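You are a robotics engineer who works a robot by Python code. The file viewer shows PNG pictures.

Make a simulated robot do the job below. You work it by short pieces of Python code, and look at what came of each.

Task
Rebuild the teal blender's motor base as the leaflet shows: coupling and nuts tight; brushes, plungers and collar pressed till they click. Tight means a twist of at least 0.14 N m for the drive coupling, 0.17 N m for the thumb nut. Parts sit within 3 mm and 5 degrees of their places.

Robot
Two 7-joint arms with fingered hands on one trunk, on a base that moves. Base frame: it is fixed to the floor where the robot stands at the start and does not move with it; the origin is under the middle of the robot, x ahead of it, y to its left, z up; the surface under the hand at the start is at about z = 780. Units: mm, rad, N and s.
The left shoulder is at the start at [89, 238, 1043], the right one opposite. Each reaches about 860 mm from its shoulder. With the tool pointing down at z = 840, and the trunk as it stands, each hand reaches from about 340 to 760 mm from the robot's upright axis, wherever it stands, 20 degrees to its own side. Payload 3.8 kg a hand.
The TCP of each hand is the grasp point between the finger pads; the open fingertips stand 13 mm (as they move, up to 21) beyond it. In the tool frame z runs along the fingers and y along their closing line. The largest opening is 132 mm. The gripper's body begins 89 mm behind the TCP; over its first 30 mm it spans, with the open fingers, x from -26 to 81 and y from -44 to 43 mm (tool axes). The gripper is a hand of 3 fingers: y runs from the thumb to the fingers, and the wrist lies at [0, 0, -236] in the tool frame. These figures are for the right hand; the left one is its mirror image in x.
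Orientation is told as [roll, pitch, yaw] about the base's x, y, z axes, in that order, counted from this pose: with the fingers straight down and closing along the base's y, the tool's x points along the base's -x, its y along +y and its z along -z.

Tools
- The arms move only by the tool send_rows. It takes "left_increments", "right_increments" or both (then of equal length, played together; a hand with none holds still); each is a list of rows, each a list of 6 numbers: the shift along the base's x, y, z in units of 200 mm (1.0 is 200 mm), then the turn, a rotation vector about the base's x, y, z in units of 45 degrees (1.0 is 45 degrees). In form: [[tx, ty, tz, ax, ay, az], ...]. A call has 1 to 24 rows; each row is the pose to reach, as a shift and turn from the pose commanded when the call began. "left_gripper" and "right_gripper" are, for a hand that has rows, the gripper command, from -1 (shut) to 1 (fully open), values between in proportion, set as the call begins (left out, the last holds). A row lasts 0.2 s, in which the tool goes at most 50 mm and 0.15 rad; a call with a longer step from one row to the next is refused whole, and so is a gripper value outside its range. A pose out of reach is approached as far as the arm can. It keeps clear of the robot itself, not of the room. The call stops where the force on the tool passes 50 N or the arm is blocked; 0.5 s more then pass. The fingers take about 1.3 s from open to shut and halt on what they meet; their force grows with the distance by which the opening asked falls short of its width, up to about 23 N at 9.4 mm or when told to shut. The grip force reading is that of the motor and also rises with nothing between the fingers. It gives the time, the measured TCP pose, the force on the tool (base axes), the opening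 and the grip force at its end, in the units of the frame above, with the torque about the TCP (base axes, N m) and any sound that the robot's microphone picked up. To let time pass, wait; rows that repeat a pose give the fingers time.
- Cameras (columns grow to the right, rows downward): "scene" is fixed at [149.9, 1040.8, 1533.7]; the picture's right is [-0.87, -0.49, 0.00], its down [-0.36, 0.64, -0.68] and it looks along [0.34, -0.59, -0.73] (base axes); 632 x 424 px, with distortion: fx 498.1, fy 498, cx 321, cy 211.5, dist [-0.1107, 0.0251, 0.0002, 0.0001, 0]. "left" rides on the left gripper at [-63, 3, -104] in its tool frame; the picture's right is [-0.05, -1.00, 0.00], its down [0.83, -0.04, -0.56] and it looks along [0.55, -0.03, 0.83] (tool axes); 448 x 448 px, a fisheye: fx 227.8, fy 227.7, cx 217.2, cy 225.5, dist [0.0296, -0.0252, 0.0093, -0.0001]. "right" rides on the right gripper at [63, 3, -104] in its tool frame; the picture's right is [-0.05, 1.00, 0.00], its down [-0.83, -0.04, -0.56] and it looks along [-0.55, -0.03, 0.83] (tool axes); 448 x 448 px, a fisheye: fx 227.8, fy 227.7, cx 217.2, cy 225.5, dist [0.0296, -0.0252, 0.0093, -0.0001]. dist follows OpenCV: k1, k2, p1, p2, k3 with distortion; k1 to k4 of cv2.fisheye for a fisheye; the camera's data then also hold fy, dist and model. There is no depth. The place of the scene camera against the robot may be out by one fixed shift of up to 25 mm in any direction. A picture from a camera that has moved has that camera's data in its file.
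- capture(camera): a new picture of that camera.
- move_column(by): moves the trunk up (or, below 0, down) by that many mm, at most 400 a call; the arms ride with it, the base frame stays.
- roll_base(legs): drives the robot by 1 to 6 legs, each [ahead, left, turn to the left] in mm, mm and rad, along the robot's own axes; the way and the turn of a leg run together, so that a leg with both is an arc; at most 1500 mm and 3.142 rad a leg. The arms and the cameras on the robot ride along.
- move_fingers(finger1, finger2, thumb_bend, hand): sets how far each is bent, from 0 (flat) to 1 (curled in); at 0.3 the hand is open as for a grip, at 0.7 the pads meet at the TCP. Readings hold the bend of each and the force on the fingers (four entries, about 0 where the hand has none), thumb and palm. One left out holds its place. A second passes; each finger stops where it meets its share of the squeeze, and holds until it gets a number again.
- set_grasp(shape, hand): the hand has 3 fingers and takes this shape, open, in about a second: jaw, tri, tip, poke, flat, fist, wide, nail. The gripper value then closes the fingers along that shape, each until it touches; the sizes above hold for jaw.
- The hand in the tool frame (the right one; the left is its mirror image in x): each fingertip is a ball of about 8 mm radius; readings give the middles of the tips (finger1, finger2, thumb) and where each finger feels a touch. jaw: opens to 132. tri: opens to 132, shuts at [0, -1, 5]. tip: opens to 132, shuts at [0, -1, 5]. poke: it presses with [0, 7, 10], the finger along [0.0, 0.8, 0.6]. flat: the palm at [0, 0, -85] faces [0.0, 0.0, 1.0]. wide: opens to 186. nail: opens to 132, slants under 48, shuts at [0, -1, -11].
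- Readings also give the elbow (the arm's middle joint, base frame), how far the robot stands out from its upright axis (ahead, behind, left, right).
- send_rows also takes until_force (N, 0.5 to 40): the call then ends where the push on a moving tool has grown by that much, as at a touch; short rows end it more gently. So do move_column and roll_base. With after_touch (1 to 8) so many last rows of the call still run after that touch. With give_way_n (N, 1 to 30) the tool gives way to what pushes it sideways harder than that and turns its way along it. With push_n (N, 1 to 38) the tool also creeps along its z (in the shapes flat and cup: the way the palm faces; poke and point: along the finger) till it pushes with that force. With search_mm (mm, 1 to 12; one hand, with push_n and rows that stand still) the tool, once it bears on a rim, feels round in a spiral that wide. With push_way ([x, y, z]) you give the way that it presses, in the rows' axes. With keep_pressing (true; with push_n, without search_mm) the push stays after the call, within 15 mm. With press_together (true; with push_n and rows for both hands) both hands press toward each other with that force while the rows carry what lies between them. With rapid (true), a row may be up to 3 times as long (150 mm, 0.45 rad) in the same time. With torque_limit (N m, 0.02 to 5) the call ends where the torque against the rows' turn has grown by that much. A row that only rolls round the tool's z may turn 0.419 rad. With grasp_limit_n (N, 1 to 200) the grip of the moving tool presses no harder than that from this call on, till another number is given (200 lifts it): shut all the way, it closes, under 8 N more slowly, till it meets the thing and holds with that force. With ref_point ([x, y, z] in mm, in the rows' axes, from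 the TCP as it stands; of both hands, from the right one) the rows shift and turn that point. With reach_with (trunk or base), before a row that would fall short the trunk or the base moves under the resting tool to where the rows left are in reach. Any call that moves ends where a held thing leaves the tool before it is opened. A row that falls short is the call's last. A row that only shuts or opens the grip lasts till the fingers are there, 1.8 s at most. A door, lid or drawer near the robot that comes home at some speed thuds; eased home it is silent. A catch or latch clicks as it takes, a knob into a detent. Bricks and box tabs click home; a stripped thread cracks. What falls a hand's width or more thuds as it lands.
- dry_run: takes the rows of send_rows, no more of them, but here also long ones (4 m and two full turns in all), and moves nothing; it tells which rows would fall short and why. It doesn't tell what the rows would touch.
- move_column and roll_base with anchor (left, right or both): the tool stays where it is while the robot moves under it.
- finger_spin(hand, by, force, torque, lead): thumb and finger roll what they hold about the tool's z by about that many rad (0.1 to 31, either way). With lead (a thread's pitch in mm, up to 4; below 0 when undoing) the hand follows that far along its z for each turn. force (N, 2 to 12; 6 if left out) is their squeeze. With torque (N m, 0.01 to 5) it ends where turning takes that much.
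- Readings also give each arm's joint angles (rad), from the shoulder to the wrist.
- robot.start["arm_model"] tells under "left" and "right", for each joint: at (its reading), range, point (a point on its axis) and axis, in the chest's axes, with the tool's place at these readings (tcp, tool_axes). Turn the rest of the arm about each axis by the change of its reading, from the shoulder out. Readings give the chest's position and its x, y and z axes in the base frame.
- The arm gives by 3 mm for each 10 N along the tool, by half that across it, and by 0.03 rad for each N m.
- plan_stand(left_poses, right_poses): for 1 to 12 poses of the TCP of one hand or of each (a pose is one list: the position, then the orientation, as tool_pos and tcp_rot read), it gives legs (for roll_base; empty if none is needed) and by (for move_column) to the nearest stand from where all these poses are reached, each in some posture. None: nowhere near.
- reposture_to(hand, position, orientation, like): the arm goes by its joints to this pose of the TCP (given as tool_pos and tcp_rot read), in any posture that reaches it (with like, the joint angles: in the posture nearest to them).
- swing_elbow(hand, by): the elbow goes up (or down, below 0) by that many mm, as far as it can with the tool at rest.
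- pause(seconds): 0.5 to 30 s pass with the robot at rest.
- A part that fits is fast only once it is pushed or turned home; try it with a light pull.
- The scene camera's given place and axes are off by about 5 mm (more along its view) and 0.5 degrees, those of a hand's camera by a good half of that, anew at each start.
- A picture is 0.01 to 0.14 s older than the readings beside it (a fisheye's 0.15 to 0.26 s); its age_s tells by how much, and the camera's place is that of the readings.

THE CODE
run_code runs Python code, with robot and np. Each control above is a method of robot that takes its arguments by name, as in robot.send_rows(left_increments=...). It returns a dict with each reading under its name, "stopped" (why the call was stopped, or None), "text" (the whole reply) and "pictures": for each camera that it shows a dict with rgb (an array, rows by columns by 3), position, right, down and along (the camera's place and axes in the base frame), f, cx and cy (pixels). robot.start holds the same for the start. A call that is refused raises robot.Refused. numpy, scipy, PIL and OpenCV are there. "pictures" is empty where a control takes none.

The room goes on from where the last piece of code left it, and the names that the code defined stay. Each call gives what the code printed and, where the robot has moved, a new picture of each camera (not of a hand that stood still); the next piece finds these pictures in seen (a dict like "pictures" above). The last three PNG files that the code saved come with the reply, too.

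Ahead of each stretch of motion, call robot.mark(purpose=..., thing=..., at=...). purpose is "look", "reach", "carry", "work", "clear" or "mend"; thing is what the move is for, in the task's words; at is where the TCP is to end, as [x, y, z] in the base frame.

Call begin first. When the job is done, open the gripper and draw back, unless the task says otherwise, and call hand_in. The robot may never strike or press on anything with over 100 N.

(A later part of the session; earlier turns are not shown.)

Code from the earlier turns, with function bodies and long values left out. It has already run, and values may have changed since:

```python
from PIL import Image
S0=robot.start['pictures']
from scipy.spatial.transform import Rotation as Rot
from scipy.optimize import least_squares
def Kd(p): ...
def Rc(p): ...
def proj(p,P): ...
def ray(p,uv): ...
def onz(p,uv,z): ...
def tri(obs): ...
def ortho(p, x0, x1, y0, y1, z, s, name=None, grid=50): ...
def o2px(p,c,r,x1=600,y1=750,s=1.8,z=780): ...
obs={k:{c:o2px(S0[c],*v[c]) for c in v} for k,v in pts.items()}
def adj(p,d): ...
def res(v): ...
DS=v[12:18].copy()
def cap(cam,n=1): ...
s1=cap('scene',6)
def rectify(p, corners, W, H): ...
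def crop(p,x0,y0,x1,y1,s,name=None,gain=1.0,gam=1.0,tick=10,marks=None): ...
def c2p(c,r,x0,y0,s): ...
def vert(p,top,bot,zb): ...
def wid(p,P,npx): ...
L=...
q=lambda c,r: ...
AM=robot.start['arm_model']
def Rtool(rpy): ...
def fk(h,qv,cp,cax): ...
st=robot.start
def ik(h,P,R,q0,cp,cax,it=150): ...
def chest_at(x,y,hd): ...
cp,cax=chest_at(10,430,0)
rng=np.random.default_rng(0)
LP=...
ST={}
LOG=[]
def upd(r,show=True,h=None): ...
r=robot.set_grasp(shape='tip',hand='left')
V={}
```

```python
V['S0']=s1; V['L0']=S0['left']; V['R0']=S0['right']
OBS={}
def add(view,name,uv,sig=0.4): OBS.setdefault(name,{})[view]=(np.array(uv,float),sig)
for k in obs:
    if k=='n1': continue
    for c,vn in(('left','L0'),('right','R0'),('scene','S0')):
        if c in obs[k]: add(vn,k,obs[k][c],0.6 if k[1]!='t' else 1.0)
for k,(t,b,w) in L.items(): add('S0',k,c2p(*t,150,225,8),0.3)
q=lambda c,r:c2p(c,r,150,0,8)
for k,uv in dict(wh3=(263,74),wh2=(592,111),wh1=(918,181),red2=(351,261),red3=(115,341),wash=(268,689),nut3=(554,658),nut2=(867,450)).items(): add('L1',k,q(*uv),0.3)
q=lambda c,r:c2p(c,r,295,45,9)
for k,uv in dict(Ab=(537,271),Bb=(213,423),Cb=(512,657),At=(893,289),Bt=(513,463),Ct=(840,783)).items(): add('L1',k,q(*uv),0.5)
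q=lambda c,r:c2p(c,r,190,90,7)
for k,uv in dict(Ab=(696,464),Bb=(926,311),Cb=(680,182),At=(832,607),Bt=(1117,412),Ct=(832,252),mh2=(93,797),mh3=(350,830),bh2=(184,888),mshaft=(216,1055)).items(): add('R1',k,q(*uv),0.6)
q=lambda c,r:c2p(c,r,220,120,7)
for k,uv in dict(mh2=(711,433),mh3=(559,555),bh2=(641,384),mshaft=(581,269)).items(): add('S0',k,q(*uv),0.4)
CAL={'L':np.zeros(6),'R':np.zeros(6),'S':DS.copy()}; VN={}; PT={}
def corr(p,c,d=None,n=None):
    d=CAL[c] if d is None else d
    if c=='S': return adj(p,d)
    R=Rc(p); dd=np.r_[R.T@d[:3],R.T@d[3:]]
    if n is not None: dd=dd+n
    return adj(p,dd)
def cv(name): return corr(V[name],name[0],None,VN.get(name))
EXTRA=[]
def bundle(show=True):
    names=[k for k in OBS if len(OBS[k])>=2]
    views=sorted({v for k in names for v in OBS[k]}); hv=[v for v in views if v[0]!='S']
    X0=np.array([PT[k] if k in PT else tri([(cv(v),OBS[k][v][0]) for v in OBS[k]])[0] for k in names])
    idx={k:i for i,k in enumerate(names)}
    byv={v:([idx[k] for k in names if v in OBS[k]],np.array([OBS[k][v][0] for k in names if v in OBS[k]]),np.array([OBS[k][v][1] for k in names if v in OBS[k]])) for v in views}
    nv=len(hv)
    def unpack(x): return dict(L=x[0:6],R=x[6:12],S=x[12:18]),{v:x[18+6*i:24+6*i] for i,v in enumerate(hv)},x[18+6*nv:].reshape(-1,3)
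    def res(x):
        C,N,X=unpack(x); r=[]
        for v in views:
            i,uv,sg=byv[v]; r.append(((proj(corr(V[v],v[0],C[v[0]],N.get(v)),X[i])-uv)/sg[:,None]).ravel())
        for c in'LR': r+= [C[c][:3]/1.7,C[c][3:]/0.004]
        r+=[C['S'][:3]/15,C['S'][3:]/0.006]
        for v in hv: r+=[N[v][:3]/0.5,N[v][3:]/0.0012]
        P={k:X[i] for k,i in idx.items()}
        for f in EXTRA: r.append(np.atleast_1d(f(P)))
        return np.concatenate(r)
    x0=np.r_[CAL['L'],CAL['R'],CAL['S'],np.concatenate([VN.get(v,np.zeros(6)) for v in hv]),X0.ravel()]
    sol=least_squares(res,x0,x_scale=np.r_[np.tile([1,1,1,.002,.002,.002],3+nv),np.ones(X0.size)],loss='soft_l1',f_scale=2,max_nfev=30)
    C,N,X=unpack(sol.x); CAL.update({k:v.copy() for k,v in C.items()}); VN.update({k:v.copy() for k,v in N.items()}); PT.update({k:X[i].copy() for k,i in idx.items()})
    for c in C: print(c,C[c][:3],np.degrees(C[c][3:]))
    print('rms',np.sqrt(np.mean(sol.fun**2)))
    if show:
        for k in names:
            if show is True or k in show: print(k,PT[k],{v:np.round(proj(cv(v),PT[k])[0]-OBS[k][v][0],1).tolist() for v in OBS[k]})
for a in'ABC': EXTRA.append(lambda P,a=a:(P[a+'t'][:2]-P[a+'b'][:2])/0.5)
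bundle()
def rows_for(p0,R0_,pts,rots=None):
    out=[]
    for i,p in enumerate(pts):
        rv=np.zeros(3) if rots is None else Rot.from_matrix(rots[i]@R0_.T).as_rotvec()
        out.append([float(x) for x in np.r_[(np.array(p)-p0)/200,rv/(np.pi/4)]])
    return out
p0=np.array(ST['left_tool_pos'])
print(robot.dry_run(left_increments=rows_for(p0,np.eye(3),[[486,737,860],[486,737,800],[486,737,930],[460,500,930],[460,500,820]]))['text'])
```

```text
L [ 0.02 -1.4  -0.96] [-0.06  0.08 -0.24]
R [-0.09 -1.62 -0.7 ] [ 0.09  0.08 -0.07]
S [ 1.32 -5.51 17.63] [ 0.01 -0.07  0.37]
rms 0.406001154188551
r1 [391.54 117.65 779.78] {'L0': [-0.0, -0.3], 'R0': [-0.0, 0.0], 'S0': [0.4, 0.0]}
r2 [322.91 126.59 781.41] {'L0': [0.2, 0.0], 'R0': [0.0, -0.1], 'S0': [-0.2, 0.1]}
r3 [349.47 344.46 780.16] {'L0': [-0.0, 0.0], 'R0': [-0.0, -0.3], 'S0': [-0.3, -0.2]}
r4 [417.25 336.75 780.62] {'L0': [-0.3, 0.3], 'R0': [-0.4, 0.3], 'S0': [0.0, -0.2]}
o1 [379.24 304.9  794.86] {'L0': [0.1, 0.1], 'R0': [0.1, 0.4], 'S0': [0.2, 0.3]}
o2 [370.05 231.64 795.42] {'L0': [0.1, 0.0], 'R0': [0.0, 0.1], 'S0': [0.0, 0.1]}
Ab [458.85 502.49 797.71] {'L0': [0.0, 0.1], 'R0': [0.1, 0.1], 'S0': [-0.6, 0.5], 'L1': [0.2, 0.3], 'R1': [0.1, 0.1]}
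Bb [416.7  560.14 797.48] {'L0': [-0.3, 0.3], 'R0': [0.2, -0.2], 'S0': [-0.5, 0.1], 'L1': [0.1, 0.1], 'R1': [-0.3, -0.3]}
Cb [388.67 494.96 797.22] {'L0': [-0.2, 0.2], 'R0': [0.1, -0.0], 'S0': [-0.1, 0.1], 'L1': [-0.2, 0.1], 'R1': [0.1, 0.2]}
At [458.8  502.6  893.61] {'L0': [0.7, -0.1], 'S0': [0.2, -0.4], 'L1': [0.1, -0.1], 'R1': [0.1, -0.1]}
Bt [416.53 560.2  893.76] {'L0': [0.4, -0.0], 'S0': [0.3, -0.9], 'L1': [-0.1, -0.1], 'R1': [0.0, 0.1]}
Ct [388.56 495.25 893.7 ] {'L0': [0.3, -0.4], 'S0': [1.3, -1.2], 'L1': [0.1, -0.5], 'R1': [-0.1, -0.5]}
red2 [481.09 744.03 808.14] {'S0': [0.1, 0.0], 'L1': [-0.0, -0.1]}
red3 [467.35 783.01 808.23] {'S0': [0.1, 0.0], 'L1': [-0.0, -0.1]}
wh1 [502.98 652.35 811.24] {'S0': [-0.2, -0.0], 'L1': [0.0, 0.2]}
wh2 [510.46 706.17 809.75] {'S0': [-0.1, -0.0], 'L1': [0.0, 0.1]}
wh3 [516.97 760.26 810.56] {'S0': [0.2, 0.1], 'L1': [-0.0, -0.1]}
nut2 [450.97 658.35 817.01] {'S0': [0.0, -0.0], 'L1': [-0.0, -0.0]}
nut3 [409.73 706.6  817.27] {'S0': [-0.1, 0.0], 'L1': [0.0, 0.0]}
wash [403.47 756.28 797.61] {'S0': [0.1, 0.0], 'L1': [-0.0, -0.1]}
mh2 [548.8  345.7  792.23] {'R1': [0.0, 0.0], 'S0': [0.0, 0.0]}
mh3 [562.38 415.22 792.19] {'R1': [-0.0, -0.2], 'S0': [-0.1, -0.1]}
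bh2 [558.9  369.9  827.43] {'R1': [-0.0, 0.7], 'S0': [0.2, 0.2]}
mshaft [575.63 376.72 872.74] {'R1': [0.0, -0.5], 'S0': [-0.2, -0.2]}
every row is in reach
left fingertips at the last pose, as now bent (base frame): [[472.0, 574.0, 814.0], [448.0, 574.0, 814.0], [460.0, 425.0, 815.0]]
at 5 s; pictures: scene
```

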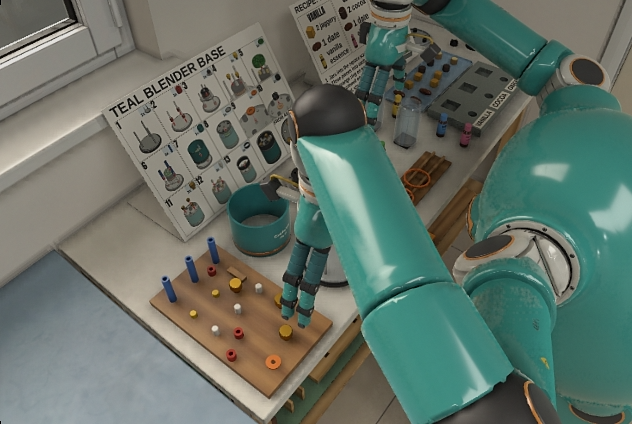

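```python
CMD={'left':[np.array([335.9,704.1,1032.1]),Rtool([0,0,0])],'right':[np.array([412.5,379.7,1068.5]),Rtool([0.002,0,-0.0015])]}
def G(gap): return float(np.clip(-1+2*gap/132,-1,1))
def RY(deg): return Rtool([0,0,np.radians(deg)])
def meas(h): return np.array(ST[h+'_tool_pos']),Rtool(ST[h+'_tcp_rot'])
def sync(h): CMD[h]=list(meas(h))
def blend(P,rad):
    P=[np.array(p,float) for p in P]; out=[P[0]]
    for i in range(1,len(P)-1):
        a,b,c=P[i-1],P[i],P[i+1]; la=np.linalg.norm(b-a); lb=np.linalg.norm(c-b)
        if la<1e-6 or lb<1e-6: continue
        ri=rad[i-1] if hasattr(rad,'__len__') else rad
        s=b+(a-b)/la*min(ri,la*(0.5 if i>1 else 0.9)); e=b+(c-b)/lb*min(ri,lb*(0.5 if i<len(P)-2 else 0.9))
        for t in np.linspace(0,1,12): out.append((1-t)**2*s+2*t*(1-t)*b+t*t*e)
    out.append(P[-1]); return np.array(out)
def plan(h,wps,R=None,v=170,rad=30,n=None,rs=(0,1),dyaw=None,w=0.55,ease=True):
    p0,Ra=CMD[h]; D=blend([p0]+list(wps),rad)
    s=np.r_[0,np.cumsum(np.linalg.norm(np.diff(D,axis=0),axis=1))]+np.arange(len(D))*1e-9
    rv=np.zeros(3) if R is None else Rot.from_matrix(R@Ra.T).as_rotvec()
    if dyaw is not None: rv=np.array([0,0,np.radians(dyaw)])
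    if n is None: n=int(max(2,np.ceil(s[-1]/(v*0.2)*(1.3 if ease else 1)),np.ceil(np.linalg.norm(rv)/(w*0.2)*1.3/(rs[1]-rs[0]))))
    def prof(t,a=0.23):
        t=np.clip(t,0,1)
        if not ease: return t
        return np.where(t<a,t*t/(2*a),np.where(t>1-a,(1-a)-(1-t)**2/(2*a),t-a/2))/(1-a)
    t=np.arange(1,n+1)/n; u=prof(t)
    pts=np.stack([np.interp(u*s[-1],s,D[:,k]) for k in range(3)],1)
    ur=prof((t-rs[0])/(rs[1]-rs[0]))
    return pts,ur[:,None]*rv
def send(plans,grip=None,show=True,dry=False,**kw):
    n=max(len(p[0]) for p in plans.values()); k0=0
    plans={h:(np.r_[p[0],np.repeat(p[0][-1:],n-len(p[0]),0)],np.r_[p[1],np.repeat(p[1][-1:],n-len(p[1]),0)]) for h,p in plans.items()}
    base={h:CMD[h][1].copy() for h in plans}
    if dry:
        i=np.unique(np.linspace(0,n-1,min(n,24)).round().astype(int))
        a={h+'_increments':np.c_[(P[i]-CMD[h][0])/200,RV[i]/(np.pi/4)].tolist() for h,(P,RV) in plans.items()}
        print(robot.dry_run(**a)['text']); return
    while k0<n:
        k1=min(n,k0+24); a={}
        for h,(P,RV) in plans.items():
            Rs=[Rot.from_rotvec(x).as_matrix()@base[h] for x in RV[k0:k1]]
            if k0==0: rv=RV[k0:k1]
            else: rv=np.array([Rot.from_matrix(x@CMD[h][1].T).as_rotvec() for x in Rs])
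            a[h+'_increments']=np.c_[(P[k0:k1]-CMD[h][0])/200,rv/(np.pi/4)].tolist()
            if grip and h in grip and k0==0: a[h+'_gripper']=grip[h]
        r=robot.send_rows(**a,**kw); upd(r,False); LOG.append({k:v for k,v in r.items() if k!='pictures'})
        for h,(P,RV) in plans.items():
            CMD[h]=[P[k1-1].copy(),Rot.from_rotvec(RV[k1-1]).as_matrix()@base[h]]
            if r['stopped'] or 'push_n' in kw or 'give_way_n' in kw: 
                CMD[h][0]=meas(h)[0]
                if 'torque_limit' in kw or 'give_way_n' in kw or np.abs(RV).max()>1e-6 and r['stopped']: CMD[h][1]=meas(h)[1]
        k0=k1
        if r['stopped']: break
    if show: upd(r,True,list(plans)[0] if len(plans)==1 else None)
    return r
def go(h,wps,R=None,gap=None,v=170,rad=30,n=None,rs=(0,1),dyaw=None,w=0.55,ease=True,**kw):
    return send({h:plan(h,wps,R,v,rad,n,rs,dyaw,w,ease)},None if gap is None else {h:G(gap)},**kw)
def hold(h,n=1,gap=None,**kw):
    return send({h:(np.repeat(CMD[h][0][None],n,0),np.zeros((n,3)))},None if gap is None else {h:G(gap)},**kw)
def snap(name,n=3):
    V[name]=cap({'L':'left','R':'right','S':'scene'}[name[0]],n); 
    if name[0]!='S':
        h='left' if name[0]=='L' else 'right'; V[name]['tp'],V[name]['tR']=meas(h); V[name]['tips']=np.array(ST[h+'_fingertips'])
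    return V[name]
robot.mark(purpose='reach',thing='red spacer',at=[467.4,780.2,809.5])
r=go('left',[[467.4,780.2,900],[467.4,780.2,845]],gap=28,rad=60)
print(r['left_fingertips'],r['left_joint angles'],r['left_elbow'])
snap('L2'); crop(V['L2'],120,100,320,300,5,'a.png',marks=proj(cv('L2'),[PT[k] for k in('red2','red3','wash','nut3')]))
```

```text
t=7.3 stop=None
 left: p=[467.1, 780.3, 844.6] rot=[-0.001, 0.0, 0.001] F=[0.3, 0.2, 0.3] M=[0.0, -0.03, -0.02] gap=26.8 gf=0.0 ff=[0.1, 0.0, 0.1, 0.1, 0.0, 0.0]
 extra: {"left joints allow a turn about the tool's z of": [1.92, -3.84]}
[[-11.6, 19.1, 4.8], [11.6, 19.2, 4.7], [0.0, -21.0, 2.3]] [1.019, 1.826, -0.508, 2.014, -1.379, 1.457, -0.969] [207.8, 926.4, 1111.2]
at 7 s; pictures: scene, left, a.png
```

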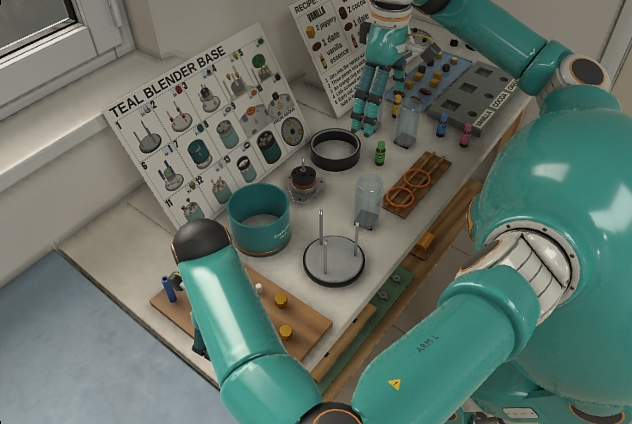

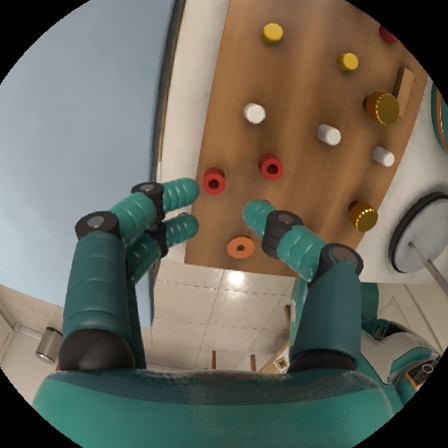

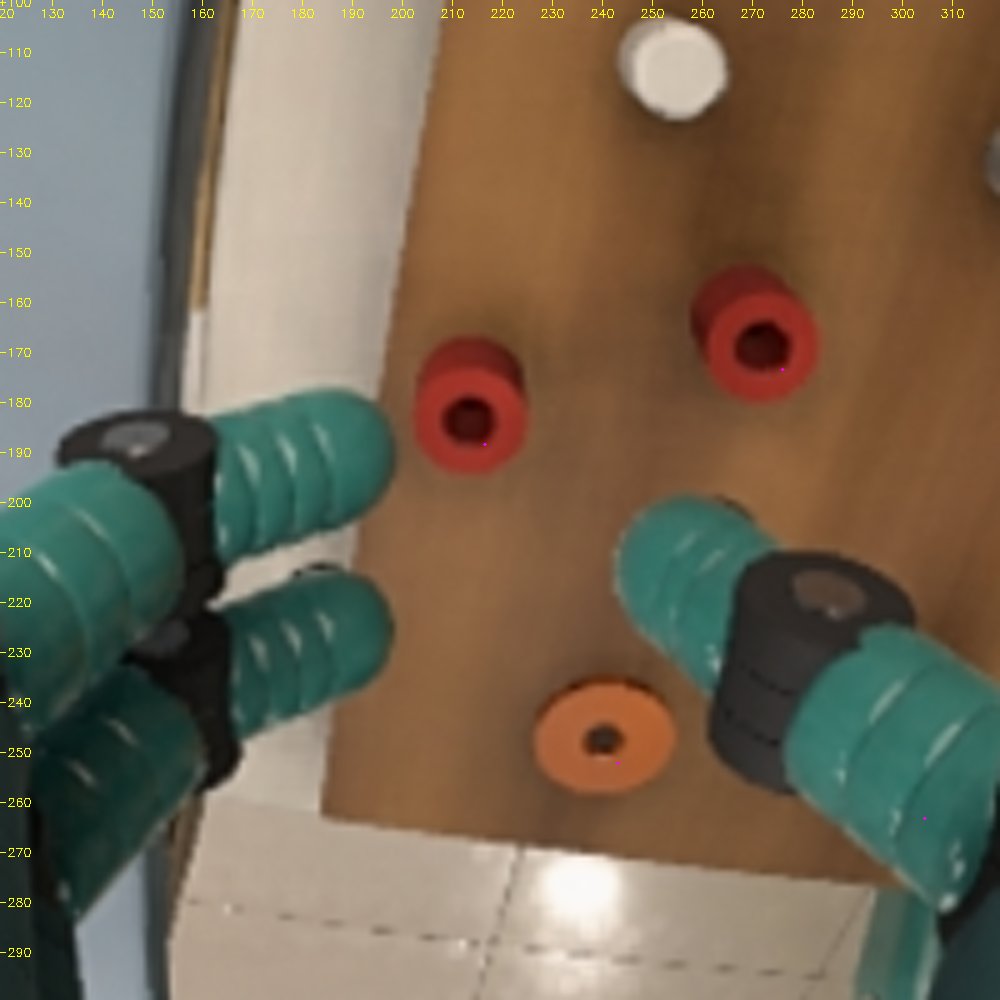

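```python
p=V['L2']; tipsW=p['tp']+p['tips']@p['tR'].T
print(proj(p,tipsW),proj(cv('L2'),tipsW), (p['position']-p['tp'])@p['tR'], Rc(p)@p['tR'])
crop(p,235,15,425,240,5,'a.png',marks=proj(cv('L2'),[PT[k] for k in('wh1','wh2','wh3','nut2')]))
crop(p,150,165,290,250,8,'b.png',marks=proj(p,tipsW),gain=1.3)
```

```text
[[186.63 189.62]
 [187.19 226.18]
 [259.52 214.21]] [[186.65 192.1 ]
 [187.06 228.18]
 [258.93 216.73]] [ -62.31    5.43 -104.51] [[-0.05 -1.    0.  ]
 [ 0.83 -0.04 -0.55]
 [ 0.55 -0.03  0.83]]
at 7 s; pictures: a.png, b.png
```

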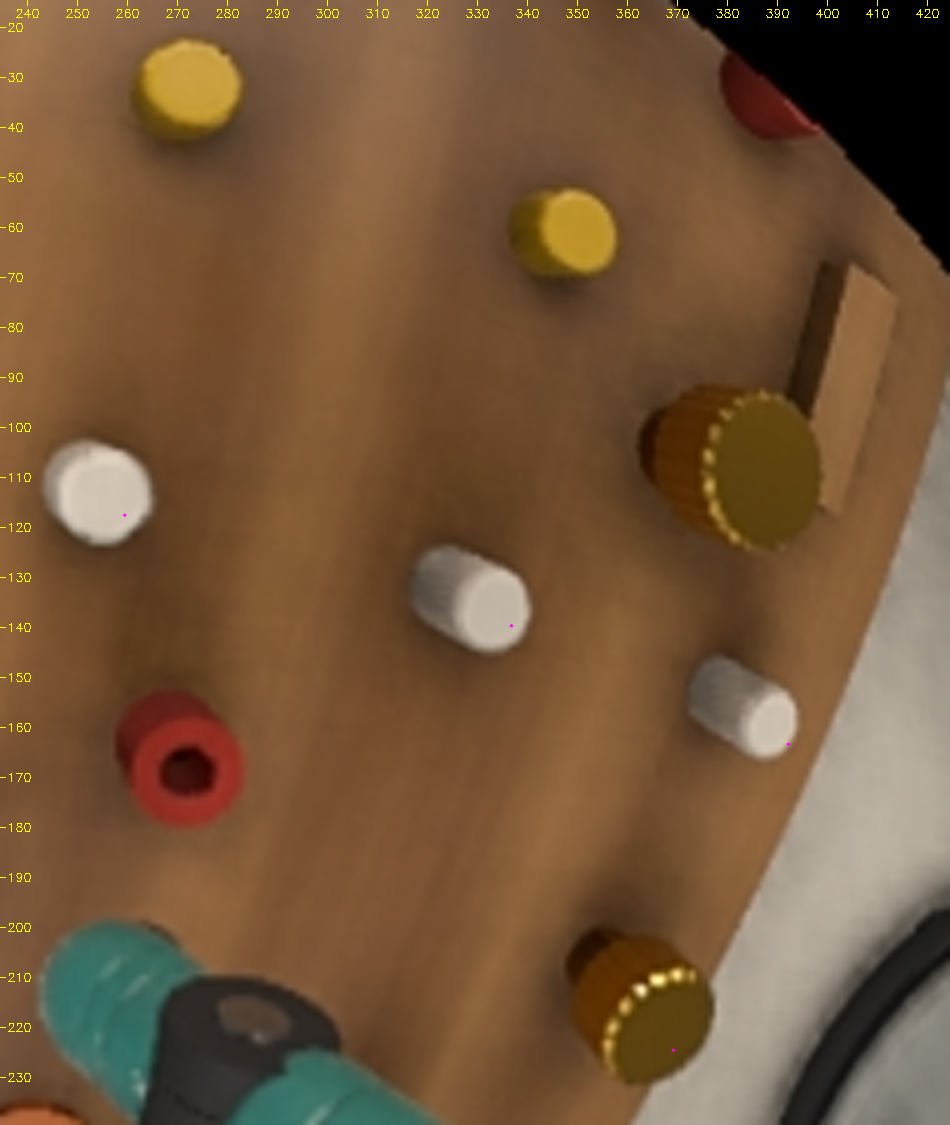

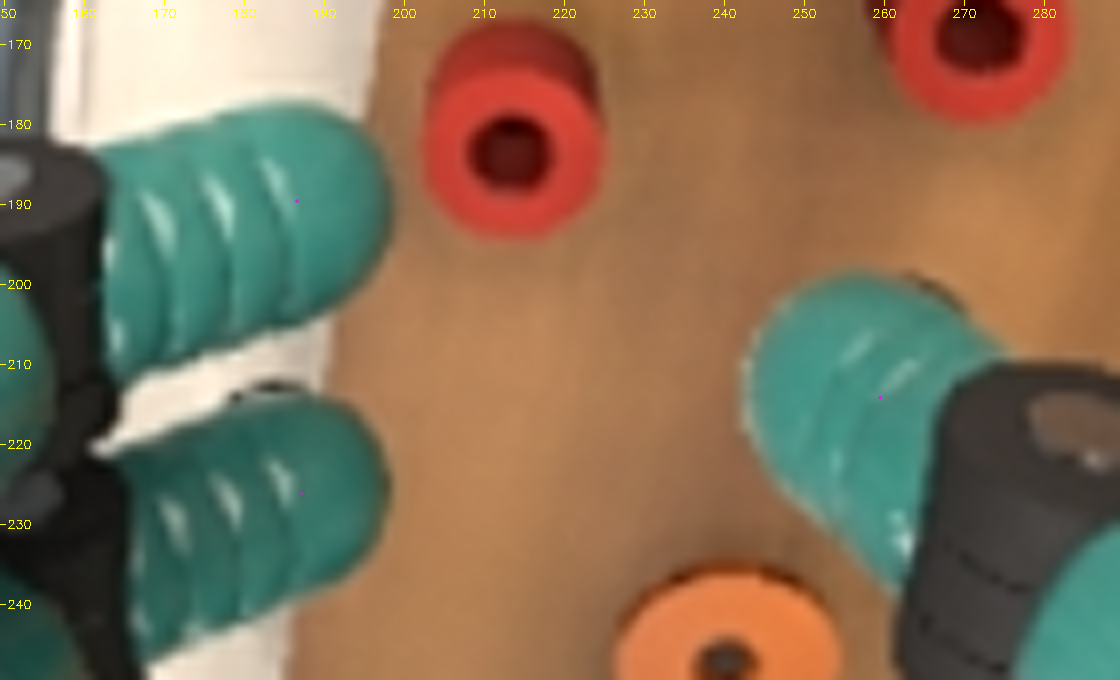

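```python
q=lambda c,r:c2p(c,r,235,15,5)
for k,uv in dict(yel2=(191,83),yel1=(579,231),wh3=(105,494),wh2=(492,608),wh1=(772,722),nut1=(765,470),nut2=(660,1028),red2=(187,771)).items(): add('L2',k,q(*uv),0.4)
add('L2','red3',c2p(510,153,150,165,8),0.3); add('L2','wash',c2p(604,739,120,100,5),0.4)
TIPOBS=[('L2',0,c2p(281,212,150,165,8)),('L2',1,c2p(289,494,150,165,8)),('L2',2,c2p(860,390,150,165,8))]
def bundle(show=True):
    names=[k for k in OBS if len(OBS[k])>=2]
    views=sorted({v for k in names for v in OBS[k]}); hv=[v for v in views if v[0]!='S']
    X0=np.array([PT[k] if k in PT else tri([(cv(v),OBS[k][v][0]) for v in OBS[k]])[0] for k in names])
    idx={k:i for i,k in enumerate(names)}
    byv={v:([idx[k] for k in names if v in OBS[k]],np.array([OBS[k][v][0] for k in names if v in OBS[k]]),np.array([OBS[k][v][1] for k in names if v in OBS[k]])) for v in views}
    nv=len(hv)
    def unpack(x): return dict(L=x[0:6],R=x[6:12],S=x[12:18]),{v:x[18+6*i:24+6*i] for i,v in enumerate(hv)},x[18+6*nv:].reshape(-1,3)
    def res(x):
        C,N,X=unpack(x); r=[]
        for v in views:
            i,uv,sg=byv[v]; r.append(((proj(corr(V[v],v[0],C[v[0]],N.get(v)),X[i])-uv)/sg[:,None]).ravel())
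        for v,i,uv in TIPOBS:
            p=V[v]; r.append((proj(corr(p,v[0],C[v[0]],N.get(v)),p['tp']+N.get(v,np.zeros(6))[:3]+p['tR']@p['tips'][i])[0]-uv)/1.0)
        for c in'LR': r+= [C[c][:3]/1.7,C[c][3:]/0.004]
        r+=[C['S'][:3]/15,C['S'][3:]/0.006]
        for v in hv: r+=[N[v][:3]/0.5,N[v][3:]/0.0012]
        P={k:X[i] for k,i in idx.items()}
        for f in EXTRA: r.append(np.atleast_1d(f(P)))
        return np.concatenate(r)
    x0=np.r_[CAL['L'],CAL['R'],CAL['S'],np.concatenate([VN.get(v,np.zeros(6)) for v in hv]),X0.ravel()]
    sol=least_squares(res,x0,x_scale=np.r_[np.tile([1,1,1,.002,.002,.002],3+nv),np.ones(X0.size)],loss='soft_l1',f_scale=2,max_nfev=20)
    C,N,X=unpack(sol.x); CAL.update({k:v.copy() for k,v in C.items()}); VN.update({k:v.copy() for k,v in N.items()}); PT.update({k:X[i].copy() for k,i in idx.items()})
    for c in C: print(c,C[c][:3],np.degrees(C[c][3:]))
    print('rms',np.sqrt(np.mean(sol.fun**2)))
    if show:
        for k in names:
            if show is True or k in show: print(k,PT[k],{v:np.round(proj(cv(v),PT[k])[0]-OBS[k][v][0],1).tolist() for v in OBS[k]})
bundle(); print({k:v[:3] for k,v in VN.items()})
p=V['L2']; print(proj(corr(p,'L'),p['tp']+p['tips']@p['tR'].T)-np.array([t[2] for t in TIPOBS]))
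```

```text
L [ 1.09 -0.42 -1.25] [-0.1   0.01 -0.32]
R [-0.23 -1.74 -1.34] [ 0.09  0.05 -0.11]
S [-2.57 -1.81 21.12] [-0.04 -0.11  0.45]
rms 0.44009744511074744
r1 [390.78 117.01 780.68] {'L0': [0.0, -0.3], 'R0': [0.0, 0.0], 'S0': [0.4, 0.1]}
r2 [322.16 125.89 782.28] {'L0': [0.2, 0.1], 'R0': [0.1, -0.2], 'S0': [-0.4, 0.1]}
r3 [348.62 343.81 780.19] {'L0': [-0.1, 0.1], 'R0': [-0.1, -0.4], 'S0': [-0.4, -0.2]}
r4 [416.55 336.11 780.68] {'L0': [-0.3, 0.3], 'R0': [-0.4, 0.3], 'S0': [-0.0, -0.3]}
o1 [378.45 304.17 795.13] {'L0': [0.1, 0.1], 'R0': [0.0, 0.4], 'S0': [0.2, 0.2]}
o2 [369.26 230.87 796.  ] {'L0': [0.1, 0.1], 'R0': [0.0, 0.1], 'S0': [-0.1, 0.1]}
Ab [458.43 502.36 797.34] {'L0': [0.1, 0.1], 'R0': [0.1, 0.2], 'S0': [-0.6, 0.3], 'L1': [0.1, 0.3], 'R1': [0.1, 0.0]}
Bb [416.16 560.09 797.07] {'L0': [-0.1, 0.3], 'R0': [0.2, -0.2], 'S0': [-0.6, -0.2], 'L1': [-0.0, 0.1], 'R1': [-0.3, -0.3]}
Cb [388.09 494.79 796.8 ] {'L0': [-0.2, 0.1], 'R0': [0.1, -0.0], 'S0': [-0.3, -0.1], 'L1': [-0.3, 0.2], 'R1': [0.1, 0.1]}
At [458.39 502.46 893.69] {'L0': [0.6, -0.1], 'S0': [0.2, -0.6], 'L1': [0.0, -0.1], 'R1': [0.1, -0.1]}
Bt [416.01 560.09 893.96] {'L0': [0.4, -0.1], 'S0': [0.2, -1.3], 'L1': [-0.2, -0.1], 'R1': [0.1, 0.1]}
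Ct [388.03 495.06 893.77] {'L0': [0.2, -0.5], 'S0': [1.1, -1.4], 'L1': [0.1, -0.4], 'R1': [-0.1, -0.5]}
red2 [481.67 744.7  804.26] {'S0': [0.0, 0.2], 'L1': [-0.1, -0.0], 'L2': [0.2, -0.0]}
red3 [467.77 784.09 804.46] {'S0': [-0.0, 0.1], 'L1': [-0.0, -0.1], 'L2': [0.1, 0.0]}
yel1 [565.84 700.16 802.66] {'S0': [0.0, -0.1], 'L2': [-0.1, 0.0]}
yel2 [573.18 754.   801.12] {'S0': [0.2, -0.1], 'L2': [-0.1, -0.1]}
wh1 [504.   651.66 807.39] {'S0': [-0.1, -0.1], 'L1': [0.0, 0.1], 'L2': [-0.1, 0.0]}
wh2 [511.02 706.35 806.8 ] {'S0': [-0.0, -0.1], 'L1': [-0.1, 0.2], 'L2': [0.0, -0.1]}
wh3 [517.99 760.93 806.91] {'S0': [0.1, 0.0], 'L1': [0.0, -0.1], 'L2': [-0.1, 0.0]}
nut1 [540.46 670.8  813.79] {'S0': [0.0, 0.0], 'L2': [0.0, -0.0]}
nut2 [451.35 657.67 813.2 ] {'S0': [0.1, -0.0], 'L1': [0.0, -0.1], 'L2': [-0.1, 0.0]}
nut3 [409.43 706.62 813.85] {'S0': [-0.0, 0.0], 'L1': [0.0, 0.0]}
wash [403.25 756.98 793.12] {'S0': [0.0, 0.3], 'L1': [0.0, -0.2], 'L2': [0.1, 0.2]}
mh2 [548.77 345.29 792.25] {'R1': [0.0, 0.1], 'S0': [0.0, 0.0]}
mh3 [562.52 414.96 791.81] {'R1': [-0.0, -0.1], 'S0': [-0.0, -0.0]}
bh2 [558.93 369.57 827.5 ] {'R1': [-0.0, 0.8], 'S0': [0.3, 0.3]}
mshaft [575.73 376.42 872.94] {'R1': [0.0, -0.3], 'S0': [-0.1, -0.1]}
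{'L0': array([-0.28, -0.06, -0.08]), 'L1': array([ 0.68,  0.32, -0.09]), 'R0': array([ 0.05, -0.01,  0.04]), 'R1': array([-0.23,  0.  , -0.02]), 'L2': array([-0.12, -0.23,  0.14])}
[[ 0.37 -0.83]
 [-0.11  0.02]
 [ 0.15  1.6 ]]
at 7 s; pictures: none, as the robot has not moved
```

```python
r=go('left',[[467.9,781.7,825],[467.9,781.7,805]],v=70,rad=10)
r=hold('left',1,gap=0,grasp_limit_n=10); print(r['left_fingertips'])
snap('L3',2); crop(V['L3'],150,160,290,270,7,'a.png',gain=1.3)
```

```text
t=8.5 stop=None
 left: p=[467.3, 780.9, 808.4] rot=[-0.003, -0.002, -0.002] F=[-0.5, -0.2, 6.5] M=[-0.15, 0.03, -0.01] gap=28.3 gf=0.1 ff=[0.0, 0.0, 0.0, 0.1, 6.3, 0.0]
 extra: {'left_touch': [None, None, [0.9, -25.2, 14.1]], "left joints allow a turn about the tool's z of": [1.92, -3.84]}
t=9.4 stop=None
 left: p=[468.4, 781.9, 808.3] rot=[-0.005, -0.003, -0.001] F=[0.2, 0.1, 8.6] M=[-0.06, -0.04, 0.0] gap=14.3 gf=0.0 ff=[4.0, 0.0, 0.0, 0.0, 3.8, 0.0]
 extra: {'left_mean force': [-0.94, -1.22, 7.99], 'left_touch': [[-10.8, 10.2, 14.1], None, [2.0, -17.7, 14.1]], 'right_mean force': [0.2, -0.09, -0.05], "left joints allow a turn about the tool's z of": [1.92, -3.84]}
[[-11.6, 12.4, 5.6], [11.6, 20.2, 4.6], [0.3, -14.1, 3.7]]
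at 9 s; pictures: scene, left, a.png
```

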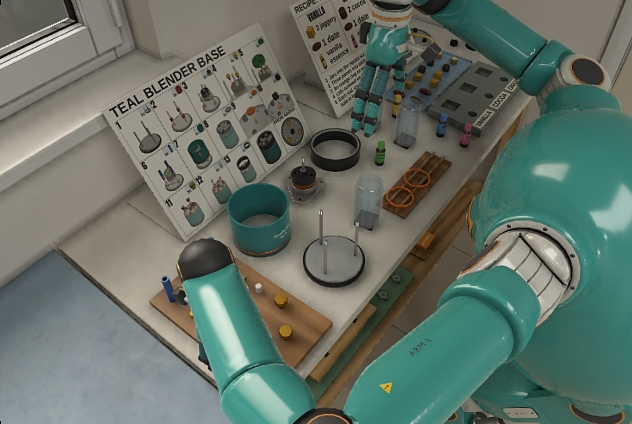

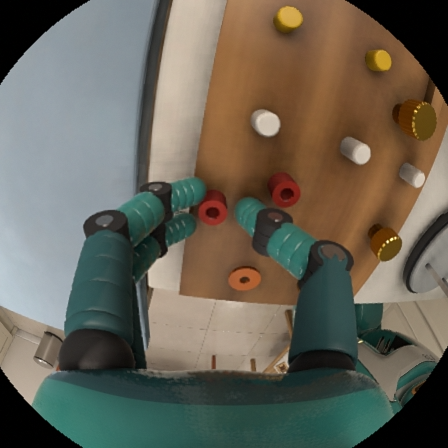

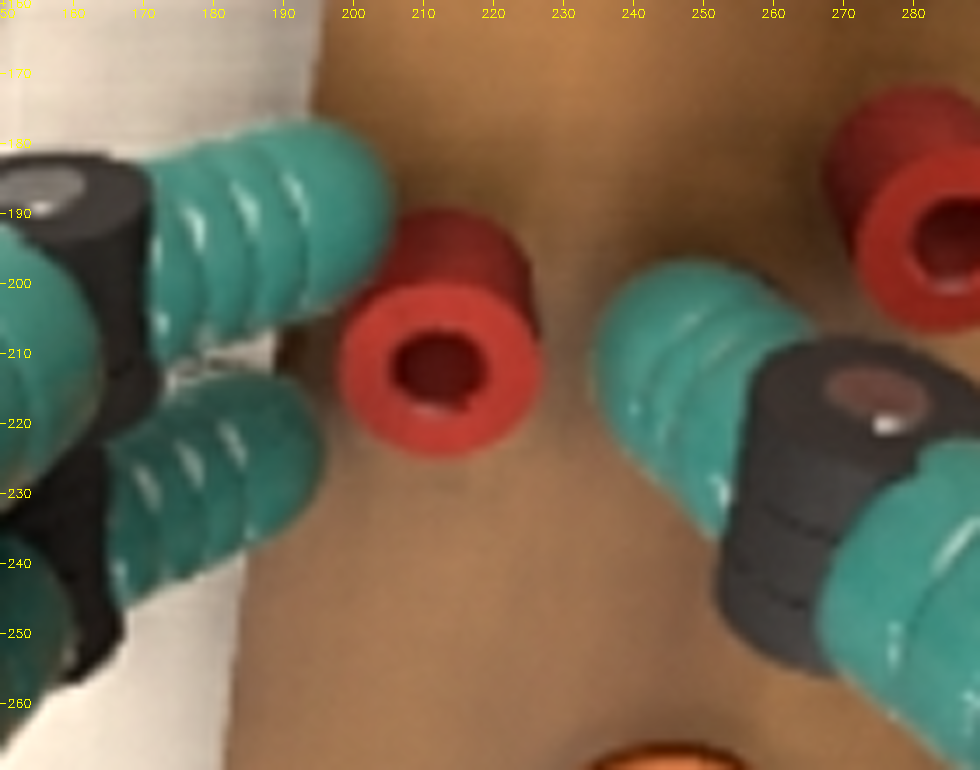

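```python
print(LOG[-2]['text']); print(LOG[-1]['text'])
crop(V['L3'],220,0,448,300,4,'a.png',marks=proj(cv('L3'),[PT[k] for k in('wh1','wh2','wh3','nut2','nut1','yel1','yel2','red2','wash')]))
```

```text
time_s: 8.5
left_tool_pos: [467.3, 780.9, 808.4]
left_tcp_rot: [-0.003, -0.002, -0.002]
left_wrist_force: [-0.5, -0.2, 6.5]
left_moment: [-0.15, 0.03, -0.01]
left_finger_gap: 28.3
left_grip_force: 0.1
left_shape: tip
left_bend: [0.62, 0.62, 0.61]
left_finger forces: [0.0, 0.0, 0.0, 0.1, 6.3, 0.0]
left_fingertips: [[-11.0, 21.6, 5.5], [11.8, 22.8, 5.7], [0.1, -22.3, 4.1]]
left_touch: [-, -, [0.9, -25.2, 14.1]]
left_joint angles: [0.963, 1.787, -0.545, 2.016, -1.45, 1.384, -0.963]
left_elbow: [211.6, 927.8, 1094.6]
right_tool_pos: [411.8, 379.2, 1068.5]
right_tcp_rot: [0.003, -0.002, -0.002]
right_wrist_force: [0.1, -0.6, -0.6]
right_moment: [-0.02, 0.02, -0.03]
right_finger_gap: 132.0
right_grip_force: 0.0
right_shape: jaw
right_bend: [0.3, 0.3, 0.3]
right_finger forces: [0.1, 0.1, 0.1, 0.1, 0.0, 0.0]
right_fingertips: [[12.6, 73.8, 4.9], [-12.4, 74.1, 5.2], [0.0, -75.1, 3.8]]
right_joint angles: [2.307, 0.688, -0.859, 1.777, 2.002, -2.011, 0.199]
right_elbow: [437.3, 115.5, 1166.6]
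left joints allow a turn about the tool's z of: [1.92, -3.84]
trunk travel left (down, up): [-350.0, 132.0]
robot x, y, heading: [43.3, 381.7, -0.001]
stands out: [515.0, 280.0, 620.0, 327.0]
chest position: [86.0, 380.0, 1049.0]
chest axes: [[0.8743, -0.0005, -0.4853], [0.0008, 1.0, 0.0004], [0.4853, -0.0008, 0.8743]]
time_s: 9.4
left_tool_pos: [468.4, 781.9, 808.3]
left_tcp_rot: [-0.005, -0.003, -0.001]
left_wrist_force: [0.2, 0.1, 8.6]
left_mean force: [-0.94, -1.22, 7.99]
left_moment: [-0.06, -0.04, 0.0]
left_finger_gap: 14.3
left_grip_force: 0.0
left_shape: tip
left_bend: [0.68, 0.63, 0.66]
left_finger forces: [4.0, 0.0, 0.0, 0.0, 3.8, 0.0]
left_fingertips: [[-11.6, 12.4, 5.6], [11.6, 20.2, 4.6], [0.3, -14.1, 3.7]]
left_touch: [[-10.8, 10.2, 14.1], -, [2.0, -17.7, 14.1]]
left_joint angles: [0.963, 1.789, -0.543, 2.014, -1.447, 1.382, -0.965]
left_elbow: [211.6, 927.8, 1094.6]
right_tool_pos: [412.0, 379.2, 1068.2]
right_tcp_rot: [0.003, 0.0, -0.002]
right_wrist_force: [0.6, 0.0, 0.4]
right_mean force: [0.2, -0.09, -0.05]
right_moment: [0.0, 0.0, 0.0]
right_finger_gap: 132.0
right_grip_force: 0.1
right_shape: jaw
right_bend: [0.3, 0.3, 0.3]
right_finger forces: [0.0, 0.0, 0.0, 0.0, 0.1, 0.0]
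right_fingertips: [[12.6, 73.8, 4.9], [-12.4, 74.1, 5.2], [0.0, -75.1, 3.8]]
right_joint angles: [2.307, 0.688, -0.859, 1.777, 2.002, -2.011, 0.199]
right_elbow: [439.4, 115.1, 1165.1]
left joints allow a turn about the tool's z of: [1.92, -3.84]
trunk travel left (down, up): [-350.0, 132.0]
robot x, y, heading: [43.3, 381.7, -0.001]
stands out: [515.0, 280.0, 620.0, 327.0]
chest position: [86.2, 380.1, 1048.9]
chest axes: [[0.8742, -0.0005, -0.4856], [0.0008, 1.0, 0.0004], [0.4856, -0.0007, 0.8742]]
at 9 s; pictures: a.png
```

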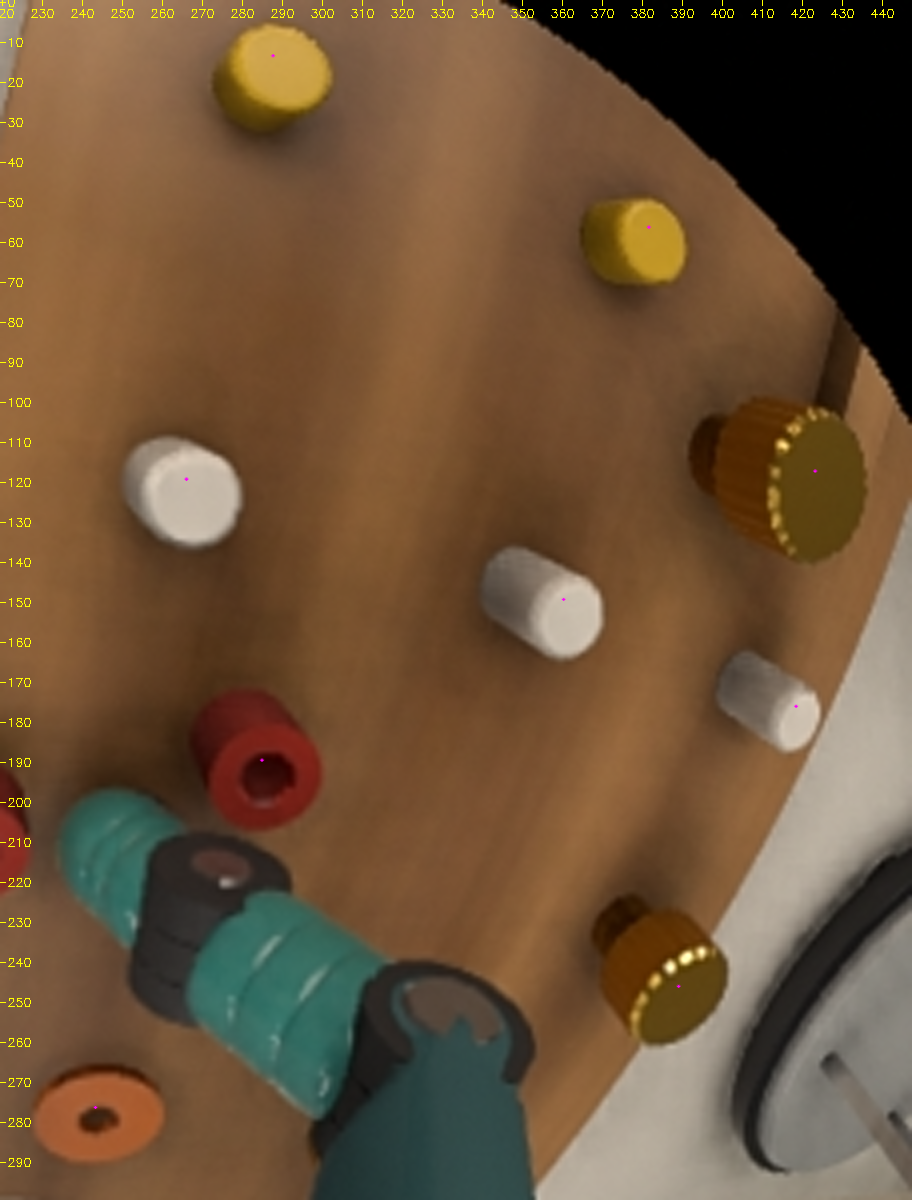

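```python
q=lambda c,r:c2p(c,r,220,0,4)
for k,uv in dict(yel2=(281,69),yel1=(653,241),wh3=(193,497),wh2=(566,614),wh1=(797,717),nut1=(820,486),nut2=(681,997),red2=(267,776),wash=(98,1119)).items(): add('L3',k,q(*uv),0.4)
add('L3','red3',c2p(438,369,150,160,7),0.3); add('L3','Bb',q(833,1064),0.8)
bundle(['red2','red3','wh1','wh2','wh3','wash','nut1','nut2','yel1','yel2','Bb','Bt']); print({k:v for k,v in VN.items()})
```

```text
L [ 1.09 -0.59 -1.32] [-0.13  0.   -0.35]
R [-0.13 -1.82 -1.21] [ 0.11  0.09 -0.09]
S [-0.77 -2.69 19.65] [-0.07 -0.02  0.45]
rms 0.4802259159516517
Bb [415.95 560.1  798.22] {'L0': [-0.3, 0.3], 'R0': [0.3, -0.1], 'S0': [-0.6, -0.4], 'L1': [0.2, 0.1], 'R1': [-0.3, -0.3], 'L3': [-0.8, -0.2]}
Bt [415.83 560.15 894.29] {'L0': [0.4, -0.1], 'S0': [0.3, -1.4], 'L1': [-0.2, -0.1], 'R1': [0.0, 0.1]}
red2 [481.08 744.46 805.3 ] {'S0': [-0.0, 0.1], 'L1': [-0.1, -0.0], 'L2': [0.3, 0.1], 'L3': [-0.1, -0.0]}
red3 [467.19 783.77 805.6 ] {'S0': [-0.1, 0.1], 'L1': [-0.1, -0.1], 'L2': [-0.0, 0.2], 'L3': [0.1, -0.1]}
yel1 [565.08 699.83 802.69] {'S0': [0.1, 0.0], 'L2': [-0.1, 0.0], 'L3': [0.1, -0.1]}
yel2 [572.02 753.83 802.36] {'S0': [0.2, -0.1], 'L2': [0.0, 0.0], 'L3': [-0.1, -0.1]}
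wh1 [503.46 651.64 807.82] {'S0': [-0.2, -0.0], 'L1': [0.1, 0.2], 'L2': [-0.1, -0.2], 'L3': [0.1, 0.2]}
wh2 [510.34 706.29 807.38] {'S0': [-0.0, -0.0], 'L1': [-0.1, 0.3], 'L2': [-0.1, -0.2], 'L3': [0.2, 0.0]}
wh3 [517.2  760.67 808.01] {'S0': [0.1, -0.0], 'L1': [0.0, -0.1], 'L2': [0.1, 0.1], 'L3': [-0.1, -0.1]}
nut1 [539.65 670.96 814.7 ] {'S0': [-0.0, 0.1], 'L2': [0.1, 0.1], 'L3': [-0.1, -0.0]}
nut2 [450.98 657.66 814.1 ] {'S0': [0.1, -0.1], 'L1': [0.1, -0.2], 'L2': [0.0, 0.0], 'L3': [-0.2, 0.1]}
wash [402.9  756.73 794.35] {'S0': [0.0, 0.2], 'L1': [0.0, -0.2], 'L2': [0.1, 0.3], 'L3': [0.1, -0.1]}
{'L0': array([-0.29,  0.03, -0.03,  0.  ,  0.  ,  0.  ]), 'L1': array([ 0.51,  0.16, -0.05,  0.  , -0.  , -0.  ]), 'R0': array([ 0.07,  0.  ,  0.05,  0.  , -0.  , -0.  ]), 'R1': array([-0.25, -0.  , -0.05, -0.  ,  0.  ,  0.  ]), 'L2': array([-0.91, -0.6 ,  0.43, -0.  ,  0.  ,  0.  ]), 'L3': array([ 0.89,  0.35, -0.37,  0.  , -0.  , -0.  ])}
at 9 s; pictures: none, as the robot has not moved
```

```python
def tile(ims,name):
    H=max(i.shape[0] for i in ims)
    Image.fromarray(np.hstack([np.pad(i,((0,H-i.shape[0]),(0,6),(0,0))) for i in ims])).save(name)
tile([crop(V['L1'],135,88,165,118,10),crop(V['L2'],170,248,200,278,10),crop(V['L3'],165,280,195,310,10),crop(V['S0'],255,380,285,410,10)],'a.png')
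tile([crop(V['L1'],245,105,275,135,10),crop(V['L2'],280,260,310,290,10),crop(V['L0'],25,92,55,122,10),crop(V['S0'],318,308,348,338,10)],'b.png')
p=V['L1']; tp=np.array([335.7,704.6,1032.6]); tR=Rtool([-0.001,0,0.001]); p['tp']=tp; p['tR']=tR; p['tips']=np.array([[-11.8,73.7,4.9],[12.0,74.6,4.7],[0.8,-75.1,4.1]])
m=proj(corr(p,'L'),tp+p['tips']@tR.T); print(m)
tile([crop(p,70,165,125,240,10,gain=1.6,marks=m),crop(p,310,190,365,250,10,gain=1.6,marks=m)],'c.png')
```

```text
[[ 88.72 184.5 ]
 [ 95.33 219.22]
 [337.05 216.7 ]]
at 9 s; pictures: a.png, b.png, c.png
```

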